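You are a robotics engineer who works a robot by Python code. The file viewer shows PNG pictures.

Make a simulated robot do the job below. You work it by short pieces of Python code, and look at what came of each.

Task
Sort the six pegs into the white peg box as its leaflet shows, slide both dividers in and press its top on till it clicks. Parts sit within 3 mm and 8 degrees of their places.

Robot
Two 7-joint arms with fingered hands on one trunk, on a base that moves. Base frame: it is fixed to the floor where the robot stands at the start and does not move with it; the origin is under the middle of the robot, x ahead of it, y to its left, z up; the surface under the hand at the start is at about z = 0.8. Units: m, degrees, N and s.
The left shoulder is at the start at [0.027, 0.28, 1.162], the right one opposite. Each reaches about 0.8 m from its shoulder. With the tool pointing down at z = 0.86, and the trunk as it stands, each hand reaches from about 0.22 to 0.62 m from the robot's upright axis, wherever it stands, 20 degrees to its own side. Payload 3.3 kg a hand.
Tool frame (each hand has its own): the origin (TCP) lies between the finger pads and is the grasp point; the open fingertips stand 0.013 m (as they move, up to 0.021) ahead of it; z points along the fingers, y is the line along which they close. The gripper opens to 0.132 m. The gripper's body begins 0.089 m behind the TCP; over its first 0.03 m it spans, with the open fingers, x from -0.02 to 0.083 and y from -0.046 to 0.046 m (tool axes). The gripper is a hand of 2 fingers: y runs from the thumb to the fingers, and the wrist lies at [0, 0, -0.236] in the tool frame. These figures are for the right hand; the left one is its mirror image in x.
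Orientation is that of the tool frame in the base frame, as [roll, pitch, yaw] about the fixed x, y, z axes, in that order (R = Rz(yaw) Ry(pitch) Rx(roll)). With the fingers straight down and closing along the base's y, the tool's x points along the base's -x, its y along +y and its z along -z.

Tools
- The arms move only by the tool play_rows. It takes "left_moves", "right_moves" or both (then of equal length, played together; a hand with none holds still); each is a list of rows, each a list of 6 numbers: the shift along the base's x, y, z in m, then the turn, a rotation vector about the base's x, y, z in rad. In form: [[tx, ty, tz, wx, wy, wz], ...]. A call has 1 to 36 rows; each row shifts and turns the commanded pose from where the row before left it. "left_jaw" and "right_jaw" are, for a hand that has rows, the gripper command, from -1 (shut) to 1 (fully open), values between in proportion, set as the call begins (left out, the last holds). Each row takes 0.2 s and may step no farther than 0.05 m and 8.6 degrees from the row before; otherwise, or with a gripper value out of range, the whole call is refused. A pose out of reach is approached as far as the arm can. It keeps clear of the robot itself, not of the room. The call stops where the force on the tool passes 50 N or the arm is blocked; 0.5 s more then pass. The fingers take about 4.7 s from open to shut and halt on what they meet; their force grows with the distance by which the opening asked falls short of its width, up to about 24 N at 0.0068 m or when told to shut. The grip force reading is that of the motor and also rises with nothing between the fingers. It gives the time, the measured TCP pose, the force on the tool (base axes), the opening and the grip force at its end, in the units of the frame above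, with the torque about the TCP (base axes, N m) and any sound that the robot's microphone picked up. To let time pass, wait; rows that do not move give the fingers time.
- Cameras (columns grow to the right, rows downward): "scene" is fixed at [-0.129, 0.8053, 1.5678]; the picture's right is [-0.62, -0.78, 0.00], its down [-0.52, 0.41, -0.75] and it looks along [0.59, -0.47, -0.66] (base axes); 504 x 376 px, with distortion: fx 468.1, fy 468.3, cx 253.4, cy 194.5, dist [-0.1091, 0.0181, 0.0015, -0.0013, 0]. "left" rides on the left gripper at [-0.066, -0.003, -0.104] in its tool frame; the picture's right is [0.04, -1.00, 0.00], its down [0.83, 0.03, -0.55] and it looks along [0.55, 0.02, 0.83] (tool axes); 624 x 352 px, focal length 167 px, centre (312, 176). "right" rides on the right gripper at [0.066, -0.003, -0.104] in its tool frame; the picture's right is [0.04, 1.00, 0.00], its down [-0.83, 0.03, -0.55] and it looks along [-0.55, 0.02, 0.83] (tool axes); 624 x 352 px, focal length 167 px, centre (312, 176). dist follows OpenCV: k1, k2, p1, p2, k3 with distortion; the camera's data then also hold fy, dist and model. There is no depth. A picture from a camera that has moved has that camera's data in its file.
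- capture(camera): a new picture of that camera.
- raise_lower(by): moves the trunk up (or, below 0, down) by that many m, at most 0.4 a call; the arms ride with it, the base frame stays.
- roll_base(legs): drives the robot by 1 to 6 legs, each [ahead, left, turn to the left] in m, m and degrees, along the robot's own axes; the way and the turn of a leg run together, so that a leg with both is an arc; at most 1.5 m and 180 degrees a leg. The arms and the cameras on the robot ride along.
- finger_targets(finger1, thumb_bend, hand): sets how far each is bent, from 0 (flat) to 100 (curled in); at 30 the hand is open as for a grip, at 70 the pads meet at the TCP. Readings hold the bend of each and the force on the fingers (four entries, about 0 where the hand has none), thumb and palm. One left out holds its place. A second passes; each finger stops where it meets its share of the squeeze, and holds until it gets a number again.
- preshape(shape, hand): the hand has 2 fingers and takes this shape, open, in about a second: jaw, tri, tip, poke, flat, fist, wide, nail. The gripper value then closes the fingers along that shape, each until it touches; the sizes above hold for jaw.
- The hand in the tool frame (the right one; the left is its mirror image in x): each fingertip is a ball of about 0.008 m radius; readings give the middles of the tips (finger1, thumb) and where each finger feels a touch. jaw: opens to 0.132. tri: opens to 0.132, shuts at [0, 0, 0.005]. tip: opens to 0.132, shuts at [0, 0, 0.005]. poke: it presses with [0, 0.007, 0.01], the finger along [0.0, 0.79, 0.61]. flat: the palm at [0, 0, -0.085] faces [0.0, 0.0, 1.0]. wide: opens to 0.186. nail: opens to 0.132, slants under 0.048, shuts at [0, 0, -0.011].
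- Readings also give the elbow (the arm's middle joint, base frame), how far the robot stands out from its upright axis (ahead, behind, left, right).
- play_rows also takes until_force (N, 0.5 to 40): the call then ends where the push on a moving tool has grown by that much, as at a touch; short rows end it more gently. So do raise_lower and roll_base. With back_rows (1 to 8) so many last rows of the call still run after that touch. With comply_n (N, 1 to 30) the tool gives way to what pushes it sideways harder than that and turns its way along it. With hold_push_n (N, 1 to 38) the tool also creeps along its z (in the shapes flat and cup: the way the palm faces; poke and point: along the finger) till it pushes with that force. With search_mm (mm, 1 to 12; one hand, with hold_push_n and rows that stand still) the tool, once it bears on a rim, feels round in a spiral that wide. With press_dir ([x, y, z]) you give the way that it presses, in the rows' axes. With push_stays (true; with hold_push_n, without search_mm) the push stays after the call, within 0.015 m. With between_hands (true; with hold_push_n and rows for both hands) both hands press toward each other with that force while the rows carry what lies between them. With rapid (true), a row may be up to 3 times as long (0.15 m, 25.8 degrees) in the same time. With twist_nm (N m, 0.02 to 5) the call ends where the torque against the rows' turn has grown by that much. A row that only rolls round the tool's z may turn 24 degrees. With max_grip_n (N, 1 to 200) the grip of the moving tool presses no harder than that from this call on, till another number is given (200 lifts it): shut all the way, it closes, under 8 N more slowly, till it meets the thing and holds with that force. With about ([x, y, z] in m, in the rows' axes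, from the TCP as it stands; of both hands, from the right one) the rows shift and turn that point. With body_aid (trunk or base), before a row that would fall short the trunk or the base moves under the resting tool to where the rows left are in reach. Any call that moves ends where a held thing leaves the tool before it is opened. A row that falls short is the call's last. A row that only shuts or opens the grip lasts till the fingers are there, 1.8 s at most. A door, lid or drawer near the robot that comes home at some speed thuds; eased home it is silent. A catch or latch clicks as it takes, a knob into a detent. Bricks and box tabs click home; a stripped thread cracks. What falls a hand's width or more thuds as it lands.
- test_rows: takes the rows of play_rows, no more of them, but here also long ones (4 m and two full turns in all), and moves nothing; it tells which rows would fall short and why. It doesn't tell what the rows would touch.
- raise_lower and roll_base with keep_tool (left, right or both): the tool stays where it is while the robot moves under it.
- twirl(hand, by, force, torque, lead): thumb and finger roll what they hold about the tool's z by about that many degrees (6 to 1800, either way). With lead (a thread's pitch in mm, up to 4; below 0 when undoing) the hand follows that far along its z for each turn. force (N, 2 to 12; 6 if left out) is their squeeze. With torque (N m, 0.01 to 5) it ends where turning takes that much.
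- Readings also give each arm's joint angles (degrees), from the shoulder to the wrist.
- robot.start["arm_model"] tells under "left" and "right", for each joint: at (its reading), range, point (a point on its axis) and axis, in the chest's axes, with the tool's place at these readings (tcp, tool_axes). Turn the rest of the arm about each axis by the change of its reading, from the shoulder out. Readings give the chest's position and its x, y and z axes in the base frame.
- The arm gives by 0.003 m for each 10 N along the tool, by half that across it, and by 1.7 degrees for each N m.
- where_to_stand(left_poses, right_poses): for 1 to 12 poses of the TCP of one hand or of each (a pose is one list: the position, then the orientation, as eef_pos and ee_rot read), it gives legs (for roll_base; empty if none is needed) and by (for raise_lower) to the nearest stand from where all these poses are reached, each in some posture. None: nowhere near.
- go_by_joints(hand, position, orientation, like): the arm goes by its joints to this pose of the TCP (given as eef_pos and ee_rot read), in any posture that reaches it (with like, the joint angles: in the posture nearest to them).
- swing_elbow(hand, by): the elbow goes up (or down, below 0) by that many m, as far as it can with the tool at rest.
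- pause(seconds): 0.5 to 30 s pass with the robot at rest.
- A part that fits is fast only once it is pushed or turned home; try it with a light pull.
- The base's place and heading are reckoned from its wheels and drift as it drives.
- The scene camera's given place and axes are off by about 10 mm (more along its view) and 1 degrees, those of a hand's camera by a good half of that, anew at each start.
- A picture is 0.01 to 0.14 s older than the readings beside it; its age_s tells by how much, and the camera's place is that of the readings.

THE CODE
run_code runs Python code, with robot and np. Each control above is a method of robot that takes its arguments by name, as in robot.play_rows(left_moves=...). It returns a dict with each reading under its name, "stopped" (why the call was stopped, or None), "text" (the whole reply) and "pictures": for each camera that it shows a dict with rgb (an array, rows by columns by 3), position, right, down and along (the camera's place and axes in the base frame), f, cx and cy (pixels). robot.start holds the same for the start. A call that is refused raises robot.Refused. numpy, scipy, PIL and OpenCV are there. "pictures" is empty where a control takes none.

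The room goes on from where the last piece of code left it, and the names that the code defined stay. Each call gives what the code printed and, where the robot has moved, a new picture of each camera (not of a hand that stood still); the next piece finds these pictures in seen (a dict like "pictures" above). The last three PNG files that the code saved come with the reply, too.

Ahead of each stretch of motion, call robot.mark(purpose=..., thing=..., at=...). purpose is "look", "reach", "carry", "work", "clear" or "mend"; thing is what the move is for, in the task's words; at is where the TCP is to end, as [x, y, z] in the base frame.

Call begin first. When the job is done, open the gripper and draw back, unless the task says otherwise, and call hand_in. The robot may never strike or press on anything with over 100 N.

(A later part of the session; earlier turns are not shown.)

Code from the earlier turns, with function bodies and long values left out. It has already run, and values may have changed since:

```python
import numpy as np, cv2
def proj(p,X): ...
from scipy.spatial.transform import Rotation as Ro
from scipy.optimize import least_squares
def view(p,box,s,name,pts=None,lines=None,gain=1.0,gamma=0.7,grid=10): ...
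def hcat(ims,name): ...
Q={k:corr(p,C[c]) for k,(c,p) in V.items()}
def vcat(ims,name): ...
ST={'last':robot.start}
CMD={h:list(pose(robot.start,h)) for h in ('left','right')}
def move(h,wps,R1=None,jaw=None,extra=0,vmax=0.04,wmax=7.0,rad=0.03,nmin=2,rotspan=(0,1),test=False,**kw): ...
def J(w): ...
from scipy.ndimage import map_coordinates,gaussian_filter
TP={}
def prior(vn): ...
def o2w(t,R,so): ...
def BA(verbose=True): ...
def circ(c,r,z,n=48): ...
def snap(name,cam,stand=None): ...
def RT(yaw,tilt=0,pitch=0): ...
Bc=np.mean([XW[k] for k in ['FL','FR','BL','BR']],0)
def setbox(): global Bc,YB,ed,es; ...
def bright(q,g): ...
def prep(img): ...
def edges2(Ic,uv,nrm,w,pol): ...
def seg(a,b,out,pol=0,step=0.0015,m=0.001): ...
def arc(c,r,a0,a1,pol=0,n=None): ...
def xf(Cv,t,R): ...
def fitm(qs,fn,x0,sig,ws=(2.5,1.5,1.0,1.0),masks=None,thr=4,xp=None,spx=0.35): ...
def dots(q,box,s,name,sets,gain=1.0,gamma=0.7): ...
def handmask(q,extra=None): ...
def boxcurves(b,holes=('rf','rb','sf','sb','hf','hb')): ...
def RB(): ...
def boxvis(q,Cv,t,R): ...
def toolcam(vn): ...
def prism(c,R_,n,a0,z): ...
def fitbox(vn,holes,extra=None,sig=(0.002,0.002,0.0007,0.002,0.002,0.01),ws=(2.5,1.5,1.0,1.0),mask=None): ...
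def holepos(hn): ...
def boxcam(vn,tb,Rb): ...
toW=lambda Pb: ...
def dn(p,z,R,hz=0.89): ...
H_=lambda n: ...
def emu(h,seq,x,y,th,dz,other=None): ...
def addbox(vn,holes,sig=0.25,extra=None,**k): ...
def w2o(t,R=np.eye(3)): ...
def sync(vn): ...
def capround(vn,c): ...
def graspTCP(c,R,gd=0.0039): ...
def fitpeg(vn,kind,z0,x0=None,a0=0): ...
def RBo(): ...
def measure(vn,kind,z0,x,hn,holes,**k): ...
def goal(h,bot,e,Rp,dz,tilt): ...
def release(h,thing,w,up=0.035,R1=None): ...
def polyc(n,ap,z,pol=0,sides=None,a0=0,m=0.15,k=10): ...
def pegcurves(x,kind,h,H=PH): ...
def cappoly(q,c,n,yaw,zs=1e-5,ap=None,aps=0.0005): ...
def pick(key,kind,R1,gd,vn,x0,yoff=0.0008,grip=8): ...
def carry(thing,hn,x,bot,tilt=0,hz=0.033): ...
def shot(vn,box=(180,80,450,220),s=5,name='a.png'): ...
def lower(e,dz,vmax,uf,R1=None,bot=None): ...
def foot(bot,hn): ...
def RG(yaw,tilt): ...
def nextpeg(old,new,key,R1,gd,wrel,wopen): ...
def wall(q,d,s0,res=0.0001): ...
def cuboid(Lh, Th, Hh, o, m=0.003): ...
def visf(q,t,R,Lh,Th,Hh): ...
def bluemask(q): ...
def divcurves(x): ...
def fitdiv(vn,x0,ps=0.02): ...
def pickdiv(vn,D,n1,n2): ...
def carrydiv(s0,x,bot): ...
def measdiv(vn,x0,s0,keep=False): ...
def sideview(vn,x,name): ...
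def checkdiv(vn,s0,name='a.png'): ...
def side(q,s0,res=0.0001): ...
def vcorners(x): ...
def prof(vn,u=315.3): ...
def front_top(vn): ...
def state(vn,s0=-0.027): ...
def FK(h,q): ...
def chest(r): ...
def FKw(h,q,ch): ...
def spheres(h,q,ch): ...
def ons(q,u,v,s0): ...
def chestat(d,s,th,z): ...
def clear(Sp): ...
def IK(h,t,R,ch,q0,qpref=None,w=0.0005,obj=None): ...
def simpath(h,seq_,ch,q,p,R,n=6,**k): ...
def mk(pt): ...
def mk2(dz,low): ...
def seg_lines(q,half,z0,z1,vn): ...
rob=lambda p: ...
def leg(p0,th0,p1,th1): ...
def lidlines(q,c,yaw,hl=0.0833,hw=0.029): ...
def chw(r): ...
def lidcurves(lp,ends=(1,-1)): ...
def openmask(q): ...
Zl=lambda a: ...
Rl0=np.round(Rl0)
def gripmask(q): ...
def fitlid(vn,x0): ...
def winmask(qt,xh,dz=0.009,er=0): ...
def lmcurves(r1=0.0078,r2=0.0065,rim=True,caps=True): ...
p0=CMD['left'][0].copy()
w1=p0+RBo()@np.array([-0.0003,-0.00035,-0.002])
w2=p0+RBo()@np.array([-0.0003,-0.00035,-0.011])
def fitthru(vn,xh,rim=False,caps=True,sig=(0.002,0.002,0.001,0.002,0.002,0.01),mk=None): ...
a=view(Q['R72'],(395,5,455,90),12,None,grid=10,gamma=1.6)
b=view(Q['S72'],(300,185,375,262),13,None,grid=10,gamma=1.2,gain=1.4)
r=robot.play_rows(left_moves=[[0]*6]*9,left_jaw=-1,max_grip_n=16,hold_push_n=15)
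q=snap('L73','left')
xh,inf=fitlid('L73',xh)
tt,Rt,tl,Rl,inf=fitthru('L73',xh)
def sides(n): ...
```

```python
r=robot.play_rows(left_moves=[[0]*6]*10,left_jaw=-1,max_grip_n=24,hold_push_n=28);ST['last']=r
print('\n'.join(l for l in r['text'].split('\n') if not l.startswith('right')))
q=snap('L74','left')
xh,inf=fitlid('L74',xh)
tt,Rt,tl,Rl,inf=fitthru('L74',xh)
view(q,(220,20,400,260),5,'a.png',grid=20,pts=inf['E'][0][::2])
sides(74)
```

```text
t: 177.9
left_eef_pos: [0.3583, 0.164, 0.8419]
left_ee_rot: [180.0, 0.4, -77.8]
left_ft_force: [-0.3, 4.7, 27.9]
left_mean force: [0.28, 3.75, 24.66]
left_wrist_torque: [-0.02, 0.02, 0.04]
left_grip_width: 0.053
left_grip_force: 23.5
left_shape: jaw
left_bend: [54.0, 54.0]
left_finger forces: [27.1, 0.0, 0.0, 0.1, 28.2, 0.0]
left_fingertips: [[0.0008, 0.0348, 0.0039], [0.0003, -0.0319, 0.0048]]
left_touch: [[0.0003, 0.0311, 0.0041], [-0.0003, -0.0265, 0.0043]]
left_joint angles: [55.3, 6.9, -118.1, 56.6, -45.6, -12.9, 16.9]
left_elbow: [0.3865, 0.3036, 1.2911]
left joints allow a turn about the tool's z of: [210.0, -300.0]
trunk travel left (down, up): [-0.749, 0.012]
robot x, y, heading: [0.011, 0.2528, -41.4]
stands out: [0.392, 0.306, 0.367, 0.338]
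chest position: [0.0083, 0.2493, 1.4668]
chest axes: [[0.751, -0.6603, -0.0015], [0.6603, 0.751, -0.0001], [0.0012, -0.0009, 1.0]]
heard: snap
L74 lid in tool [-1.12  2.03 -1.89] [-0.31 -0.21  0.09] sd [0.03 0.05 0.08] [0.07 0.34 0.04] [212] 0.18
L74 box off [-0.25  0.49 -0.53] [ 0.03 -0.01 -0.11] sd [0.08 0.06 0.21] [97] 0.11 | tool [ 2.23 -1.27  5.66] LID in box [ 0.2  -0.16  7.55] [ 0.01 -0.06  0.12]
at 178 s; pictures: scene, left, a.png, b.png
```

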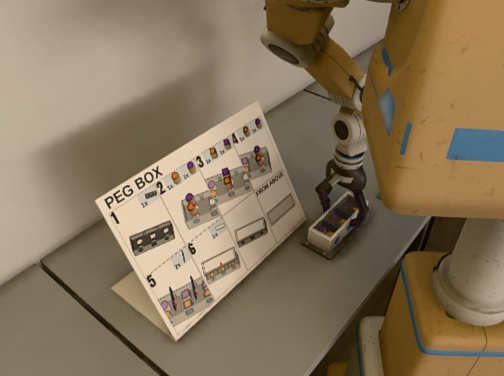

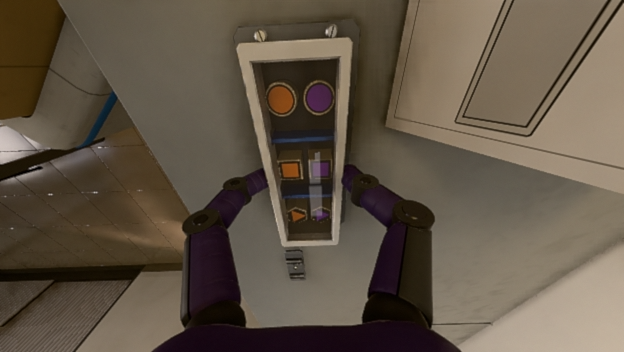

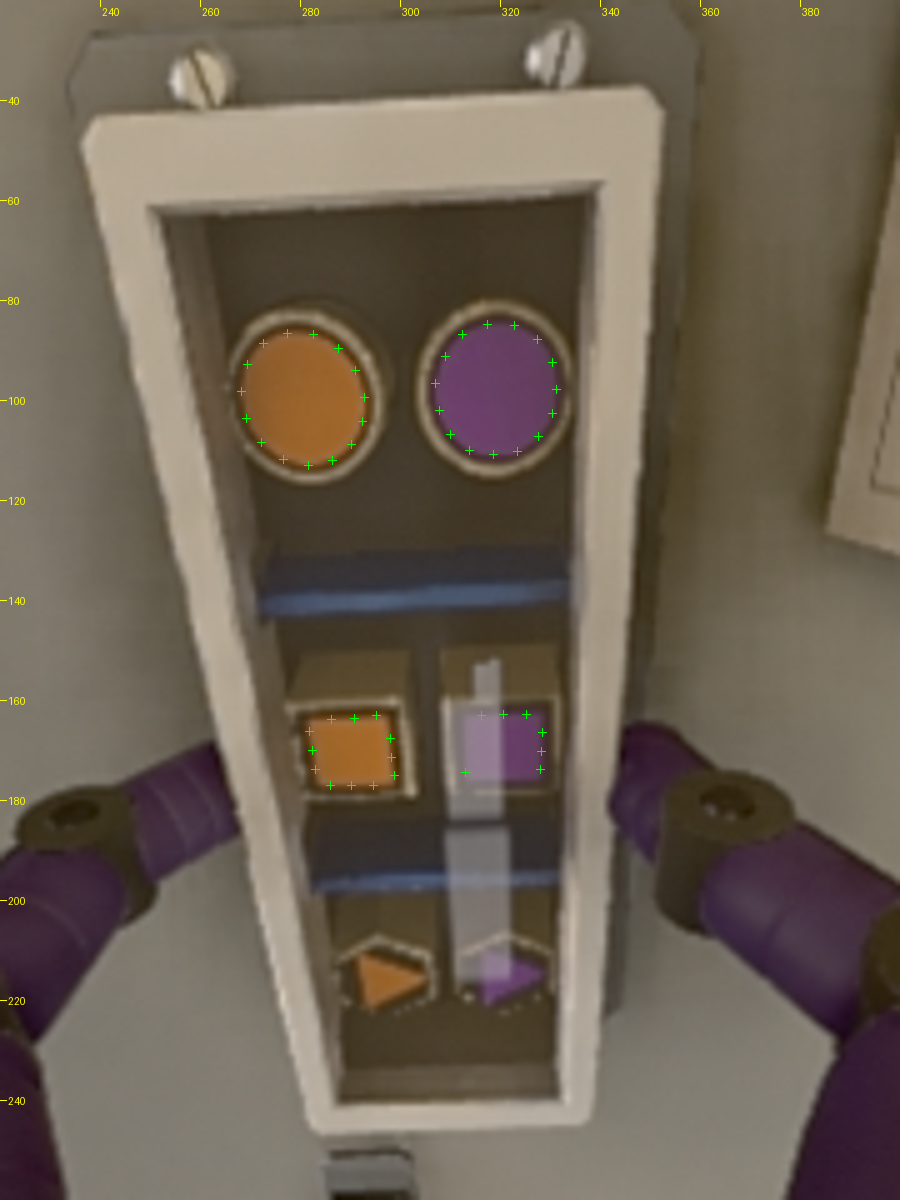

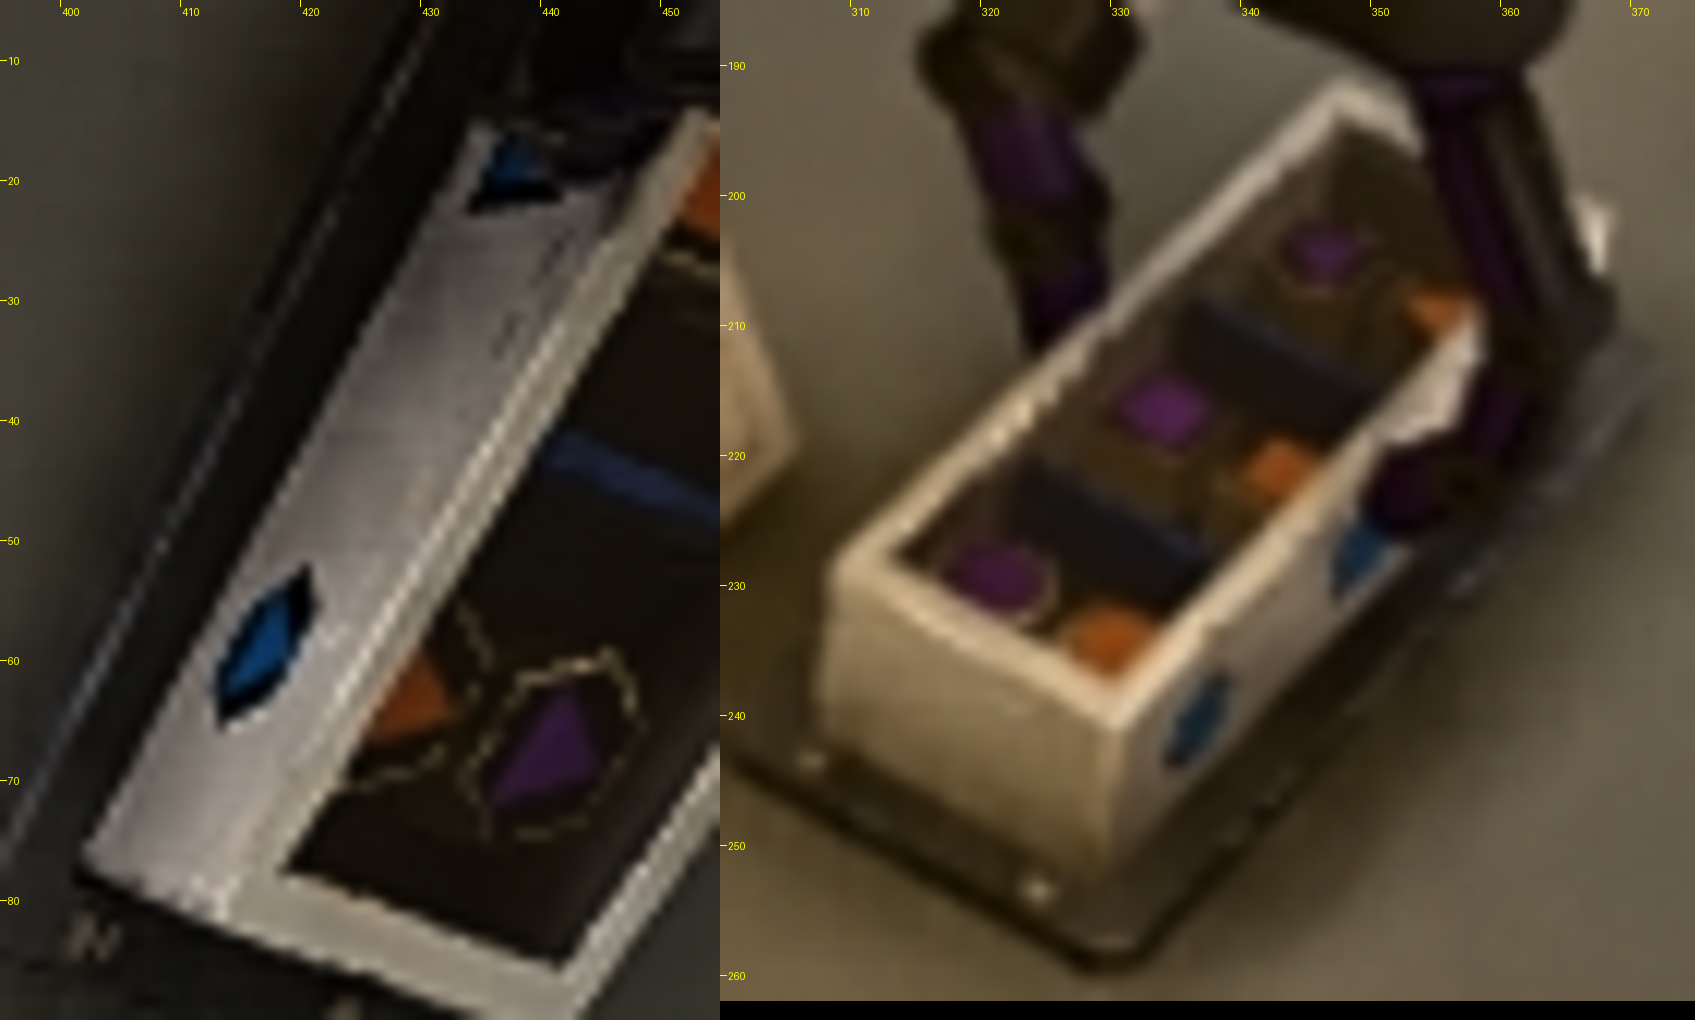

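```python
r=robot.pause(seconds=0.5);ST['last']=r
print('\n'.join(l for l in r['text'].split('\n') if not l.startswith('right')))
```

```text
t: 178.5
left_eef_pos: [0.3583, 0.164, 0.8419]
left_ee_rot: [180.0, 0.4, -77.8]
left_ft_force: [-1.1, 5.3, 27.8]
left_mean force: [-0.03, 4.84, 27.63]
left_wrist_torque: [0.02, 0.02, 0.04]
left_grip_width: 0.053
left_grip_force: 24.0
left_shape: jaw
left_bend: [54.0, 54.0]
left_finger forces: [27.1, 0.1, 0.0, 0.0, 28.1, 0.0]
left_fingertips: [[0.0008, 0.0348, 0.0039], [0.0003, -0.0319, 0.0048]]
left_touch: [[0.0002, 0.0311, 0.003], [0.0006, -0.0276, 0.0033]]
left_joint angles: [55.3, 6.9, -118.1, 56.5, -45.6, -12.9, 16.9]
left_elbow: [0.3865, 0.3036, 1.2911]
trunk travel left (down, up): [-0.749, 0.012]
robot x, y, heading: [0.011, 0.2528, -41.4]
stands out: [0.392, 0.306, 0.367, 0.338]
chest position: [0.0083, 0.2494, 1.4668]
chest axes: [[0.751, -0.6603, -0.0015], [0.6603, 0.751, -0.0001], [0.0012, -0.0009, 1.0]]
at 178 s; pictures: scene
```

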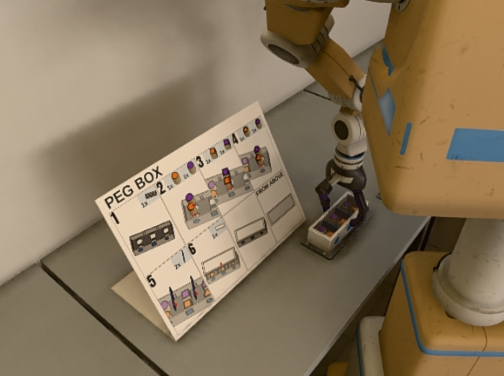

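```python
robot.mark(purpose='work',thing='top of the peg box',at=[0.358,0.165,0.847])
r=robot.play_rows(left_moves=[[0]*6]*7,hold_push_n=1);ST['last']=r
print('\n'.join(l for l in r['text'].split('\n') if not l.startswith('right')))
q=snap('L75','left')
xh0=xh.copy();xh0[2]+=0.001
xh,inf=fitlid('L75',xh0)
tt,Rt,tl,Rl,inf=fitthru('L75',xh)
sides(75)
```

```text
t: 180.0
left_eef_pos: [0.358, 0.1655, 0.8439]
left_ee_rot: [179.9, 0.4, -77.7]
left_ft_force: [1.1, 0.9, 0.8]
left_mean force: [0.45, 0.91, 5.09]
left_wrist_torque: [0.02, 0.07, 0.03]
left_grip_width: 0.053
left_grip_force: 24.1
left_shape: jaw
left_bend: [54.0, 55.0]
left_finger forces: [23.5, 0.0, 0.0, 0.0, 23.6, 0.0]
left_fingertips: [[0.0008, 0.0348, 0.0039], [0.0003, -0.0319, 0.0048]]
left_touch: [[0.0001, 0.0307, 0.0039], [0.0005, -0.0267, 0.0038]]
left_joint angles: [55.6, 7.6, -117.7, 58.6, -46.0, -13.9, 17.6]
left_elbow: [0.3939, 0.3033, 1.2901]
left joints allow a turn about the tool's z of: [210.0, -300.0]
trunk travel left (down, up): [-0.749, 0.012]
robot x, y, heading: [0.011, 0.2528, -41.4]
stands out: [0.393, 0.306, 0.371, 0.337]
chest position: [0.011, 0.2483, 1.4674]
chest axes: [[0.751, -0.6603, -0.0034], [0.6603, 0.751, -0.0004], [0.0028, -0.002, 1.0]]
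L75 lid in tool [-0.73  2.01  0.24] [-0.37 -0.67  0.2 ] sd [0.03 0.05 0.08] [0.08 0.35 0.04] [208] 0.18
L75 box off [-0.85  1.5  -0.33] [ 0.04 -0.01 -0.02] sd [0.08 0.06 0.21] [96] 0.1 | tool [ 2.19 -0.91  7.9 ] LID in box [ 0.18 -0.18  7.68] [-0.04 -0.49  0.15]
at 180 s; pictures: scene, b.png
```

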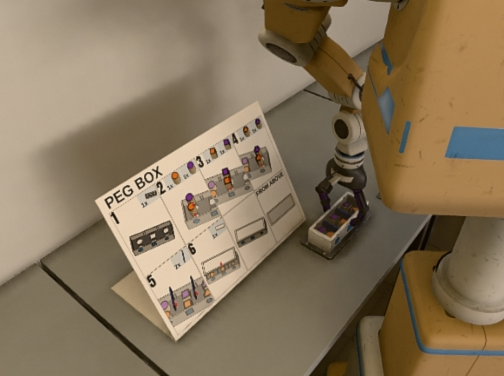

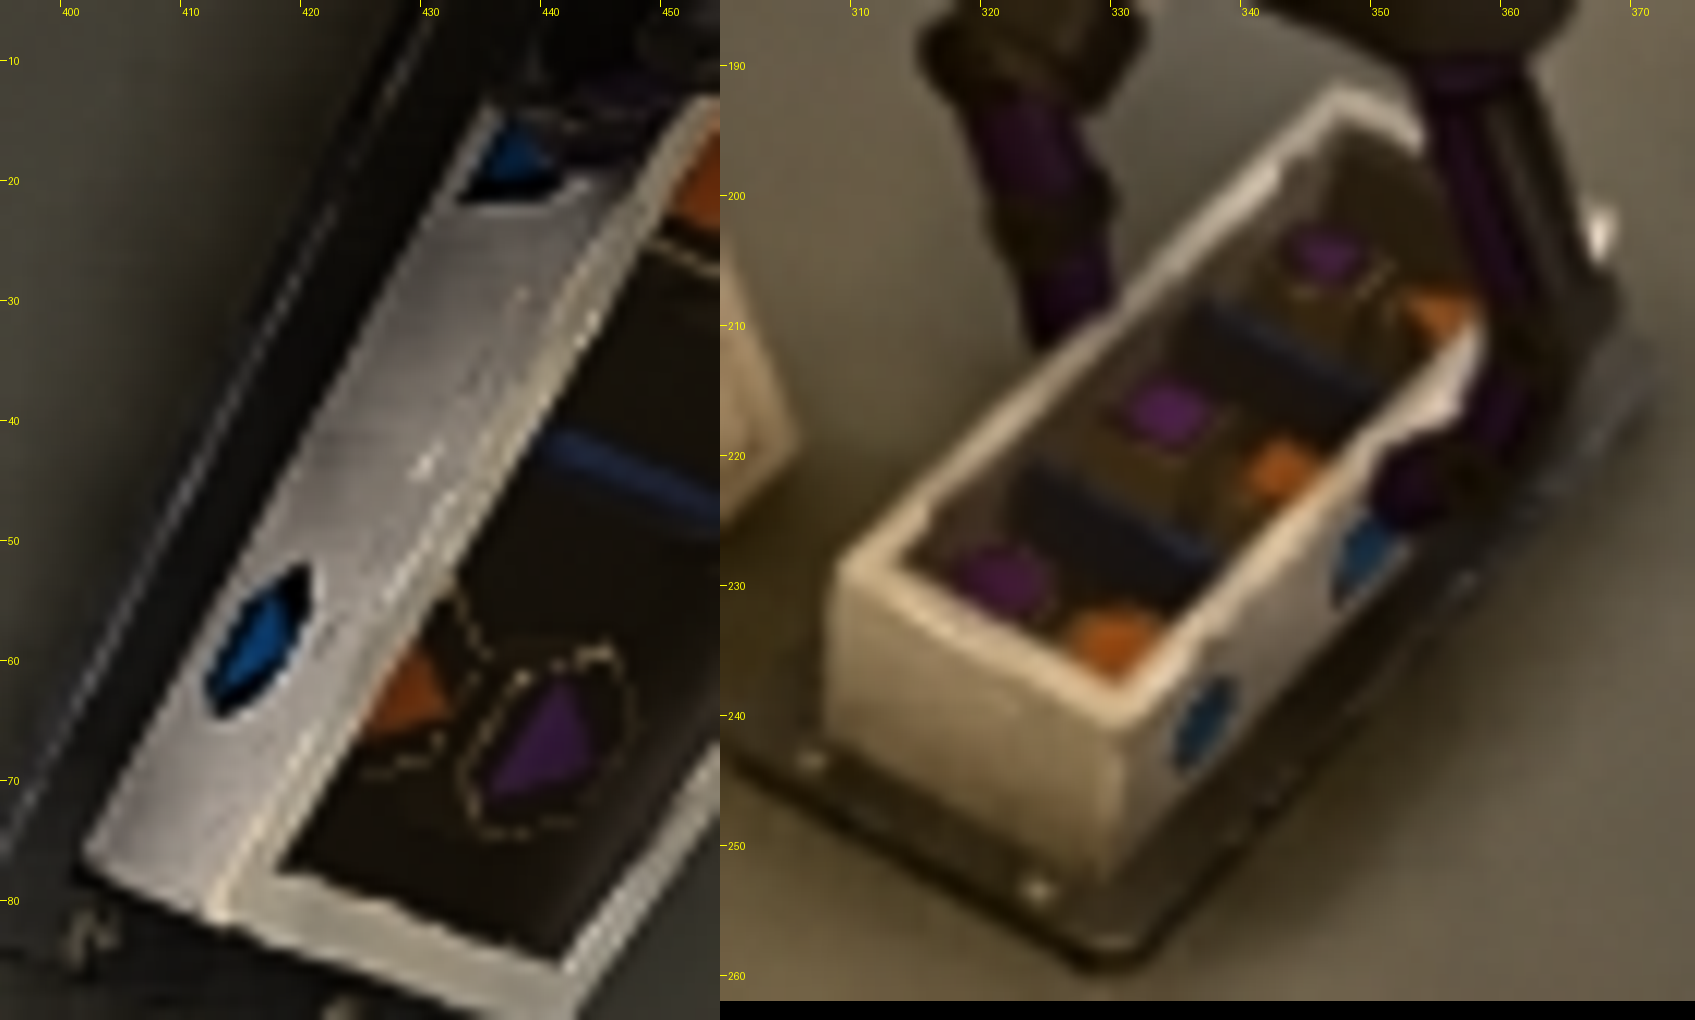

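```python
r=robot.play_rows(left_moves=[[0,0,0.0007,0,0,0]]*3+[[0]*6]*3,left_jaw=-1,max_grip_n=8);ST['last']=r
print('\n'.join(l for l in r['text'].split('\n') if not l.startswith('right')))
q=snap('L76','left')
xh,inf=fitlid('L76',xh)
tt,Rt,tl,Rl,inf=fitthru('L76',xh)
sides(76)
```

```text
t: 181.3
left_eef_pos: [0.3589, 0.1647, 0.8459]
left_ee_rot: [180.0, 0.4, -77.8]
left_ft_force: [1.0, -0.3, -1.1]
left_mean force: [0.35, 0.14, -2.19]
left_wrist_torque: [-0.03, 0.0, -0.02]
left_grip_width: 0.053
left_grip_force: 7.6
left_shape: jaw
left_bend: [53.0, 55.0]
left_finger forces: [8.1, 0.0, 0.0, 0.0, 8.2, 0.0]
left_fingertips: [[0.0, 0.0357, 0.0054], [-0.0004, -0.033, 0.0055]]
left_touch: [[-0.0001, 0.0311, 0.005], [0.0007, -0.0261, 0.0048]]
left_joint angles: [55.9, 7.9, -117.6, 59.3, -46.3, -14.3, 17.9]
left_elbow: [0.3908, 0.3024, 1.2933]
left joints allow a turn about the tool's z of: [210.0, -300.0]
trunk travel left (down, up): [-0.749, 0.012]
robot x, y, heading: [0.011, 0.2528, -41.4]
stands out: [0.393, 0.306, 0.372, 0.337]
chest position: [0.0112, 0.2482, 1.4674]
chest axes: [[0.751, -0.6603, -0.0036], [0.6603, 0.751, -0.0005], [0.003, -0.002, 1.0]]
L76 lid in tool [-0.74  1.8   1.49] [-0.47 -0.87  0.07] sd [0.03 0.05 0.09] [0.08 0.36 0.04] [205] 0.18
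L76 box off [ 0.13  0.32 -0.17] [ 0.03 -0.01 -0.22] sd [0.08 0.06 0.21] [95] 0.1 | tool [ 1.94 -0.87  9.41] LID in box [ 0.13 -0.13  7.92] [-0.21 -0.75  0.2 ]
at 181 s; pictures: scene, b.png
```

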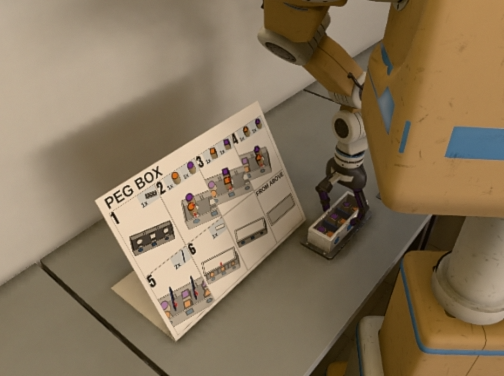

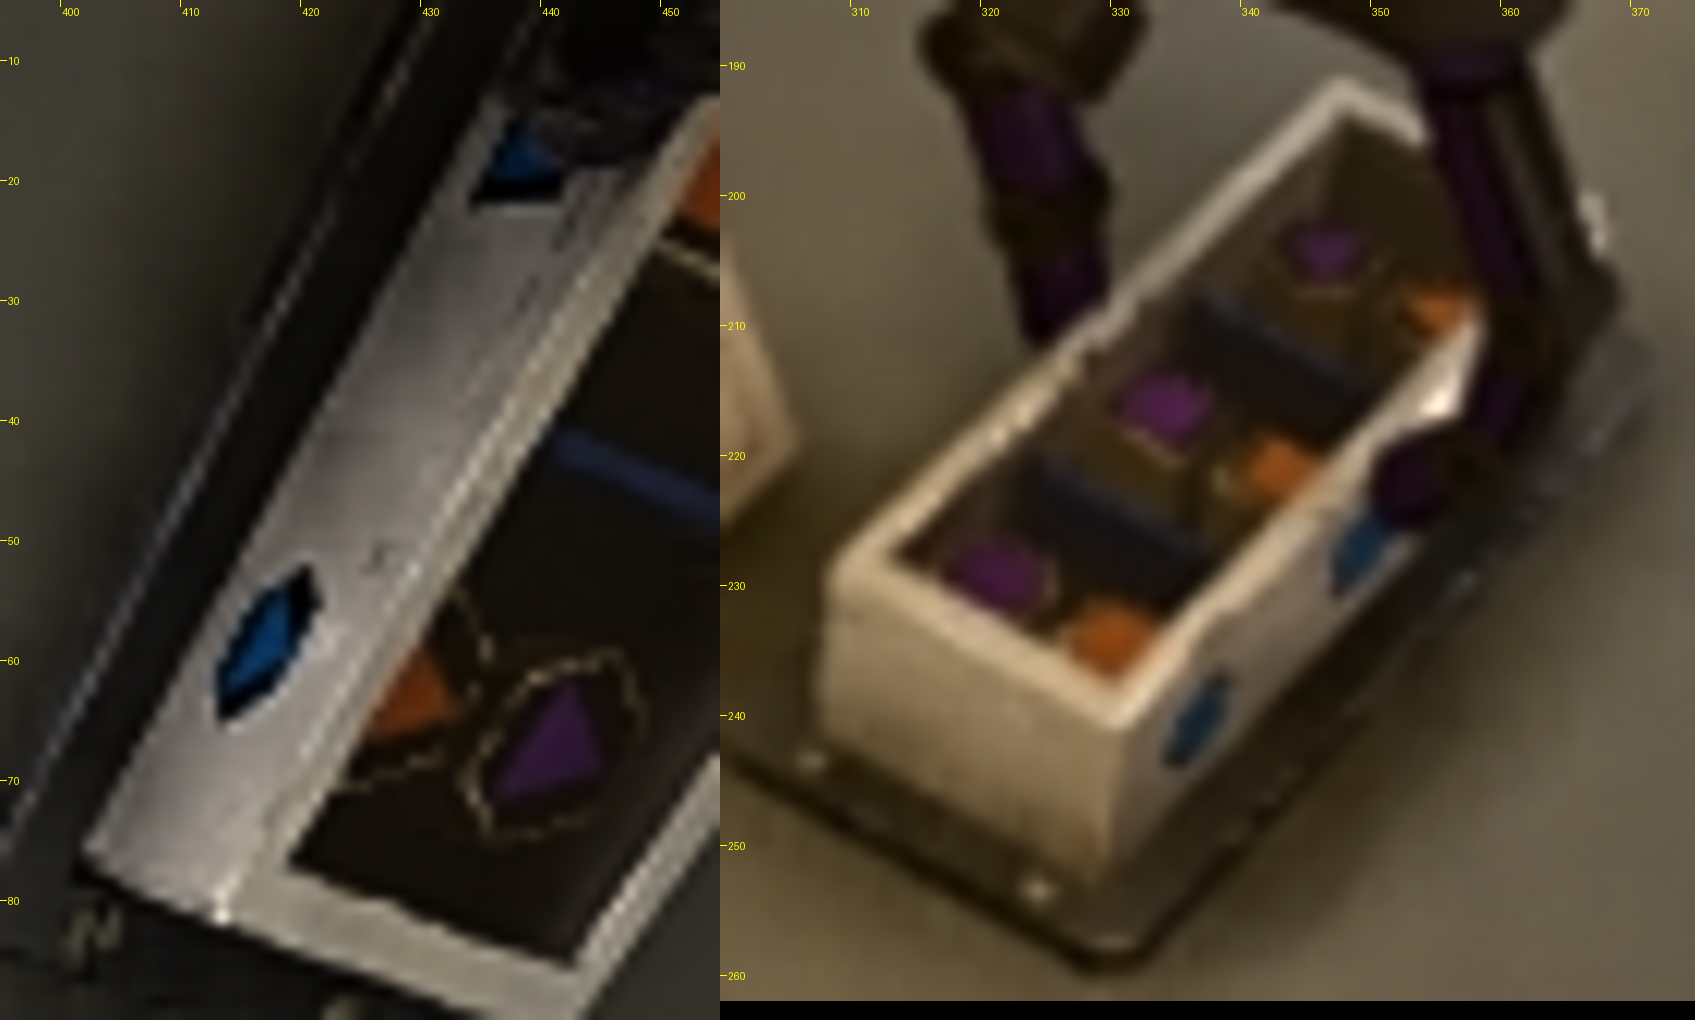

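```python
r=robot.play_rows(left_moves=[[0,0,0.0006,0,0,0]]*2+[[0]*6]*3);ST['last']=r
print('\n'.join(l for l in r['text'].split('\n') if not l.startswith('right')))
q=snap('L77','left')
xh,inf=fitlid('L77',xh)
tt,Rt,tl,Rl,inf=fitthru('L77',xh)
sides(77)
```

```text
t: 182.4
left_eef_pos: [0.3568, 0.1655, 0.8469]
left_ee_rot: [180.0, 0.4, -77.8]
left_ft_force: [-0.2, -0.7, -1.9]
left_mean force: [0.14, -0.25, -1.4]
left_wrist_torque: [-0.03, 0.0, -0.04]
left_grip_width: 0.0528
left_grip_force: 7.9
left_shape: jaw
left_bend: [53.0, 55.0]
left_finger forces: [7.8, 0.0, 0.0, 0.1, 7.8, 0.0]
left_fingertips: [[0.0, 0.0357, 0.0054], [-0.0004, -0.033, 0.0055]]
left_touch: [[0.0006, 0.0308, 0.005], [-0.0001, -0.0269, 0.005]]
left_joint angles: [56.0, 8.1, -117.5, 59.9, -46.4, -14.6, 18.1]
left_elbow: [0.3974, 0.306, 1.2943]
left joints allow a turn about the tool's z of: [210.0, -300.0]
trunk travel left (down, up): [-0.749, 0.012]
robot x, y, heading: [0.011, 0.2528, -41.4]
stands out: [0.393, 0.306, 0.373, 0.337]
chest position: [0.0112, 0.2482, 1.4674]
chest axes: [[0.751, -0.6603, -0.0036], [0.6603, 0.751, -0.0004], [0.003, -0.002, 1.0]]
L77 lid in tool [-0.73  1.81  1.85] [-0.99 -0.66  0.09] sd [0.03 0.05 0.09] [0.08 0.32 0.04] [202] 0.18
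L77 box off [-1.11  1.54  0.3 ] [-0.01 -0.01 -0.14] sd [0.08 0.06 0.21] [98] 0.1 | tool [ 1.85 -0.73  9.91] LID in box [0.04 0.   8.06] [-0.69 -0.61  0.18]
at 182 s; pictures: scene, b.png
```

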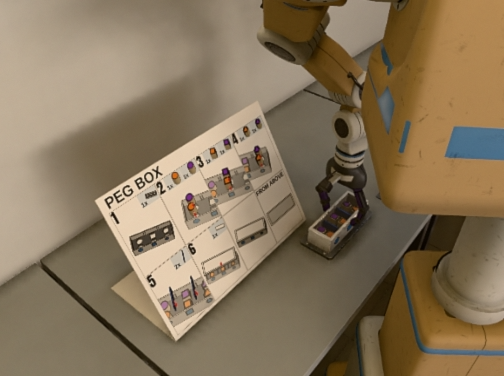

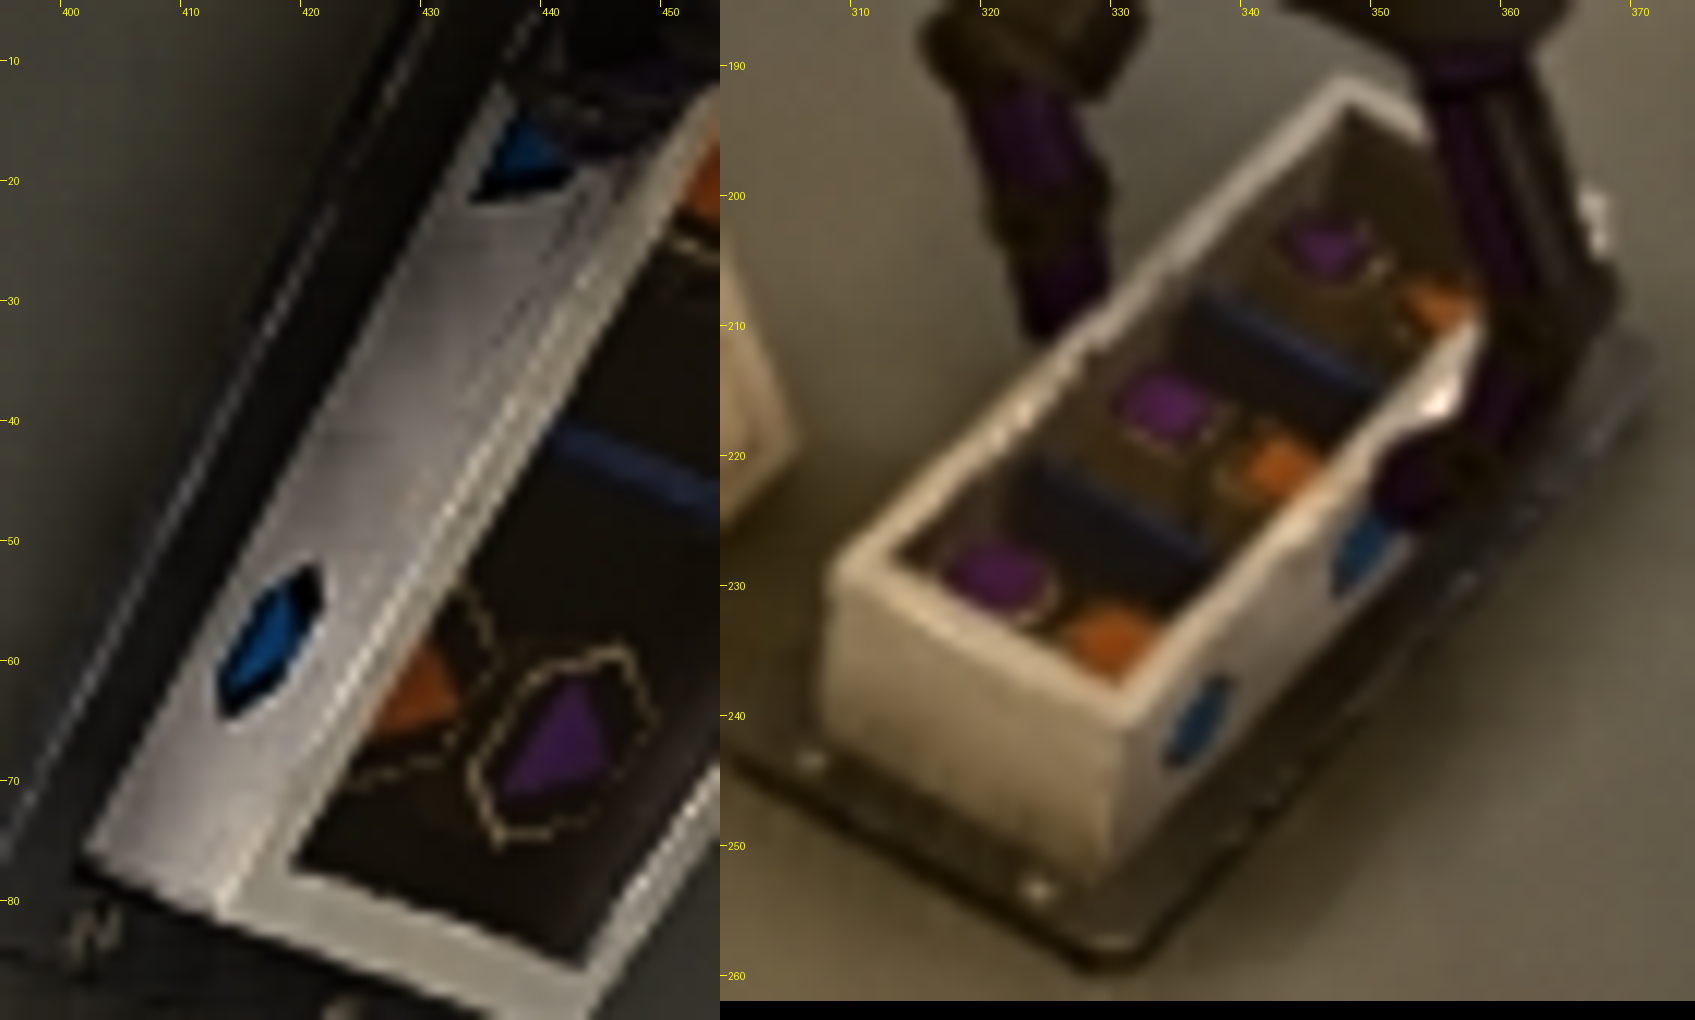

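```python
def shift(A,Bq,c,rad):
    Ia=prep(A['rgb']);Ib=prep(Bq['rgb'])
    gx,gy=np.meshgrid(np.arange(-rad,rad+.1,0.5),np.arange(-rad,rad+.1,0.5));m=gx**2+gy**2<=rad**2
    U=np.c_[gx[m]+c[0],gy[m]+c[1]]
    sp=lambda I,U:np.concatenate([map_coordinates(k,[U[:,1]-0.5,U[:,0]-0.5],order=3,mode='nearest',prefilter=False) for k in I])
    a=sp(Ia,U)
    s=least_squares(lambda x:sp(Ib,U+x[:2])*(1+x[2])-a,[0.01,0.01,0],diff_step=None)
    return s.x[:2]
pat={'screw1':((306.8,243.5),3.5),'screw2':((324.3,253.3),3.5),'leaf':((300,219),6),'leaf2':((283,210),10),'lab_r':((336.5,240.5),4),'lab_s':((348,228.5),2.5),'rb':((322,229),3.5),'sb':((334,216.5),4.5),'hb':((346.5,204.5),4),'hf':((353.5,208.5),2.5),'div2':((343,211),3),'lidfar':((347.5,192),3),'lidnear':((330,239),3),'lidnl':((310,228),3)}
for n in (73,75,76,77):
    S={k:shift(Q['S74'],Q['S%d'%n],*v) for k,v in pat.items()};ref=(S['leaf']+S['leaf2'])/2
    print(n,' '.join(f"{k}:({(v-ref)[0]:.2f},{(v-ref)[1]:.2f})" for k,v in S.items()))
print('px per mm up',proj(Q['S74'],np.array([Bc+[0,0,0.001]]))-proj(Q['S74'],np.array([Bc])))
patL={'scr1':((261.5,37),7),'scr2':((331,33),7),'rf':((281,99),12),'rb':((319,97),12),'sf':((290,168),10),'hf':((298,214),7),'hb':((324,213),6),'lidn1':((253,62),4),'lidn2':((339,58),4),'lidf1':((288,238),4),'lidf2':((332,238),4),'holder':((295,263),12),'leaf':((387,125),8)}
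for a_,b_ in ((75,76),(76,77),(75,77)):
    S={k:shift(Q['L%d'%a_],Q['L%d'%b_],*v) for k,v in patL.items()}
    print(a_,b_,' '.join(f"{k}:({v[0]:.2f},{v[1]:.2f})" for k,v in S.items()))
hcat([view(Q['L%d'%n],(230,15,370,285),5,None,grid=20) for n in (75,77)],'a.png')
```

```text
73 screw1:(0.03,0.00) screw2:(-0.00,0.00) leaf:(0.00,0.00) leaf2:(-0.00,-0.00) lab_r:(-0.02,-0.10) lab_s:(-0.00,0.06) rb:(0.20,-0.22) sb:(-0.06,0.05) hb:(-0.07,-0.03) hf:(0.07,0.09) div2:(-0.00,0.09) lidfar:(0.40,-0.82) lidnear:(-0.00,-0.39) lidnl:(0.11,-0.32)
75 screw1:(0.04,0.04) screw2:(0.00,0.01) leaf:(0.02,-0.00) leaf2:(-0.02,0.00) lab_r:(0.39,-0.03) lab_s:(0.01,0.61) rb:(0.38,0.41) sb:(0.09,0.15) hb:(-0.18,0.16) hf:(0.21,0.22) div2:(-0.25,-0.06) lidfar:(0.08,0.14) lidnear:(0.16,0.03) lidnl:(0.42,0.17)
76 screw1:(-0.02,0.04) screw2:(0.00,0.01) leaf:(-0.00,0.01) leaf2:(0.00,-0.01) lab_r:(-0.01,0.01) lab_s:(0.01,0.06) rb:(0.11,0.02) sb:(-0.15,-0.38) hb:(-0.08,-0.21) hf:(0.11,-0.08) div2:(0.14,-0.09) lidfar:(0.07,-0.34) lidnear:(0.02,0.14) lidnl:(-0.05,0.07)
77 screw1:(0.05,0.04) screw2:(0.02,0.02) leaf:(-0.00,0.01) leaf2:(0.00,-0.01) lab_r:(0.07,0.03) lab_s:(0.00,0.13) rb:(-0.03,0.11) sb:(-0.19,-0.45) hb:(-0.18,-0.51) hf:(0.45,-0.23) div2:(-1.35,-1.17) lidfar:(0.48,-0.96) lidnear:(0.20,0.12) lidnl:(0.02,0.03)
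px per mm up [[ 0.0553 -0.3206]]
75 76 scr1:(-0.07,0.40) scr2:(-1.04,0.38) rf:(0.86,-0.22) rb:(0.52,-0.14) sf:(0.55,-0.80) hf:(0.27,-0.88) hb:(0.76,-0.47) lidn1:(1.38,-0.08) lidn2:(0.32,-0.08) lidf1:(0.37,-1.03) lidf2:(-0.04,-0.87) holder:(-0.21,-1.13) leaf:(-1.32,-0.84)
76 77 scr1:(1.02,0.99) scr2:(0.42,1.02) rf:(0.29,0.09) rb:(0.00,0.13) sf:(0.03,-0.06) hf:(0.02,0.17) hb:(1.47,0.64) lidn1:(0.09,0.30) lidn2:(-0.37,-0.01) lidf1:(0.02,0.13) lidf2:(0.02,0.43) holder:(0.25,-0.46) leaf:(0.00,0.29)
75 77 scr1:(0.95,1.37) scr2:(-0.64,1.36) rf:(1.10,-0.15) rb:(0.50,0.01) sf:(0.62,-0.87) hf:(0.29,-0.69) hb:(2.21,0.10) lidn1:(1.56,0.22) lidn2:(-0.04,-0.03) lidf1:(0.38,-0.90) lidf2:(-0.03,-0.41) holder:(0.13,-1.65) leaf:(-1.37,-0.55)
at 182 s; pictures: a.png
```

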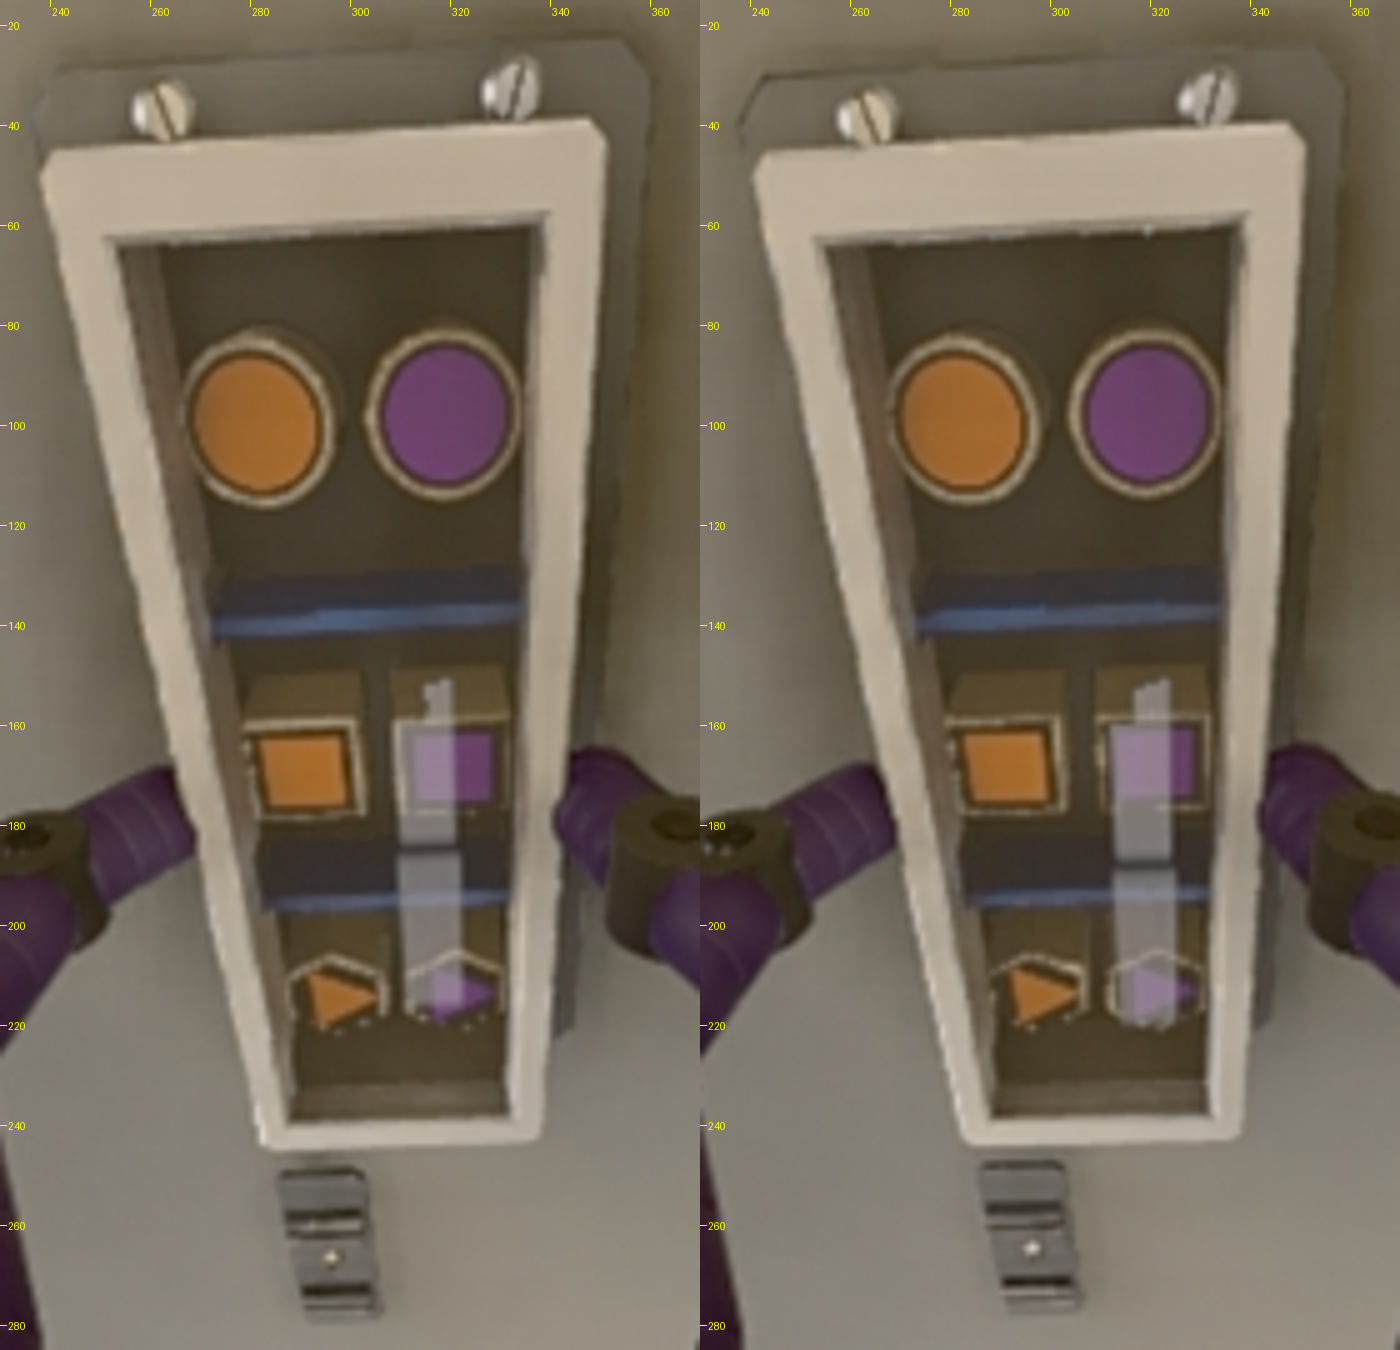

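```python
robot.mark(purpose='work',thing='top of the peg box',at=[0.358,0.165,0.844])
r=robot.play_rows(left_moves=[[0,0,-0.001,0,0,0]]*4+[[0]*6]*2);ST['last']=r
print('\n'.join(l for l in r['text'].split('\n') if not l.startswith('right')))
q=snap('L78','left')
xh,inf=fitlid('L78',xh)
tt,Rt,tl,Rl,inf=fitthru('L78',xh)
sides(78)
for n in (78,):
    S={k:shift(Q['S74'],Q['S%d'%n],*v) for k,v in pat.items()};ref=(S['leaf']+S['leaf2'])/2
    print(n,' '.join(f"{k}:({(v-ref)[0]:.2f},{(v-ref)[1]:.2f})" for k,v in S.items()))
```

```text
t: 183.7
left_eef_pos: [0.358, 0.1654, 0.8446]
left_ee_rot: [179.8, 0.3, -77.8]
left_ft_force: [0.7, 0.4, 4.0]
left_mean force: [1.06, -0.67, 4.58]
left_wrist_torque: [-0.01, 0.0, 0.02]
left_grip_width: 0.0528
left_grip_force: 8.4
left_shape: jaw
left_bend: [53.0, 55.0]
left_finger forces: [8.2, 0.0, 0.0, 0.0, 9.1, 0.0]
left_fingertips: [[0.0, 0.0357, 0.0054], [-0.0004, -0.033, 0.0055]]
left_touch: [[-0.0003, 0.0302, 0.005], [0.0, -0.0279, 0.0056]]
left_joint angles: [55.6, 7.8, -117.6, 58.7, -46.0, -14.0, 17.5]
left_elbow: [0.3937, 0.3059, 1.2922]
left joints allow a turn about the tool's z of: [210.0, -300.0]
trunk travel left (down, up): [-0.749, 0.012]
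robot x, y, heading: [0.011, 0.2528, -41.4]
stands out: [0.393, 0.306, 0.372, 0.337]
chest position: [0.0109, 0.2483, 1.4675]
chest axes: [[0.751, -0.6603, -0.0034], [0.6603, 0.751, -0.0004], [0.0028, -0.0019, 1.0]]
L78 lid in tool [-0.72  1.69  0.7 ] [-0.34 -0.5   0.15] sd [0.03 0.05 0.09] [0.07 0.33 0.04] [210] 0.18
L78 box off [-0.39  1.2  -0.44] [ 0.03 -0.01 -0.1 ] sd [0.09 0.06 0.22] [92] 0.1 | tool [ 1.93 -0.85  8.42] LID in box [ 0.23 -0.13  7.74] [-0.11 -0.25  0.18]
78 screw1:(-0.03,0.05) screw2:(-0.00,0.01) leaf:(0.00,-0.00) leaf2:(-0.00,0.00) lab_r:(0.01,0.04) lab_s:(-0.03,0.10) rb:(-0.02,0.25) sb:(-0.12,0.07) hb:(-0.22,0.06) hf:(0.11,0.16) div2:(-0.07,0.09) lidfar:(-0.09,0.04) lidnear:(-0.01,0.13) lidnl:(-0.03,0.08)
at 184 s; pictures: scene, b.png
```

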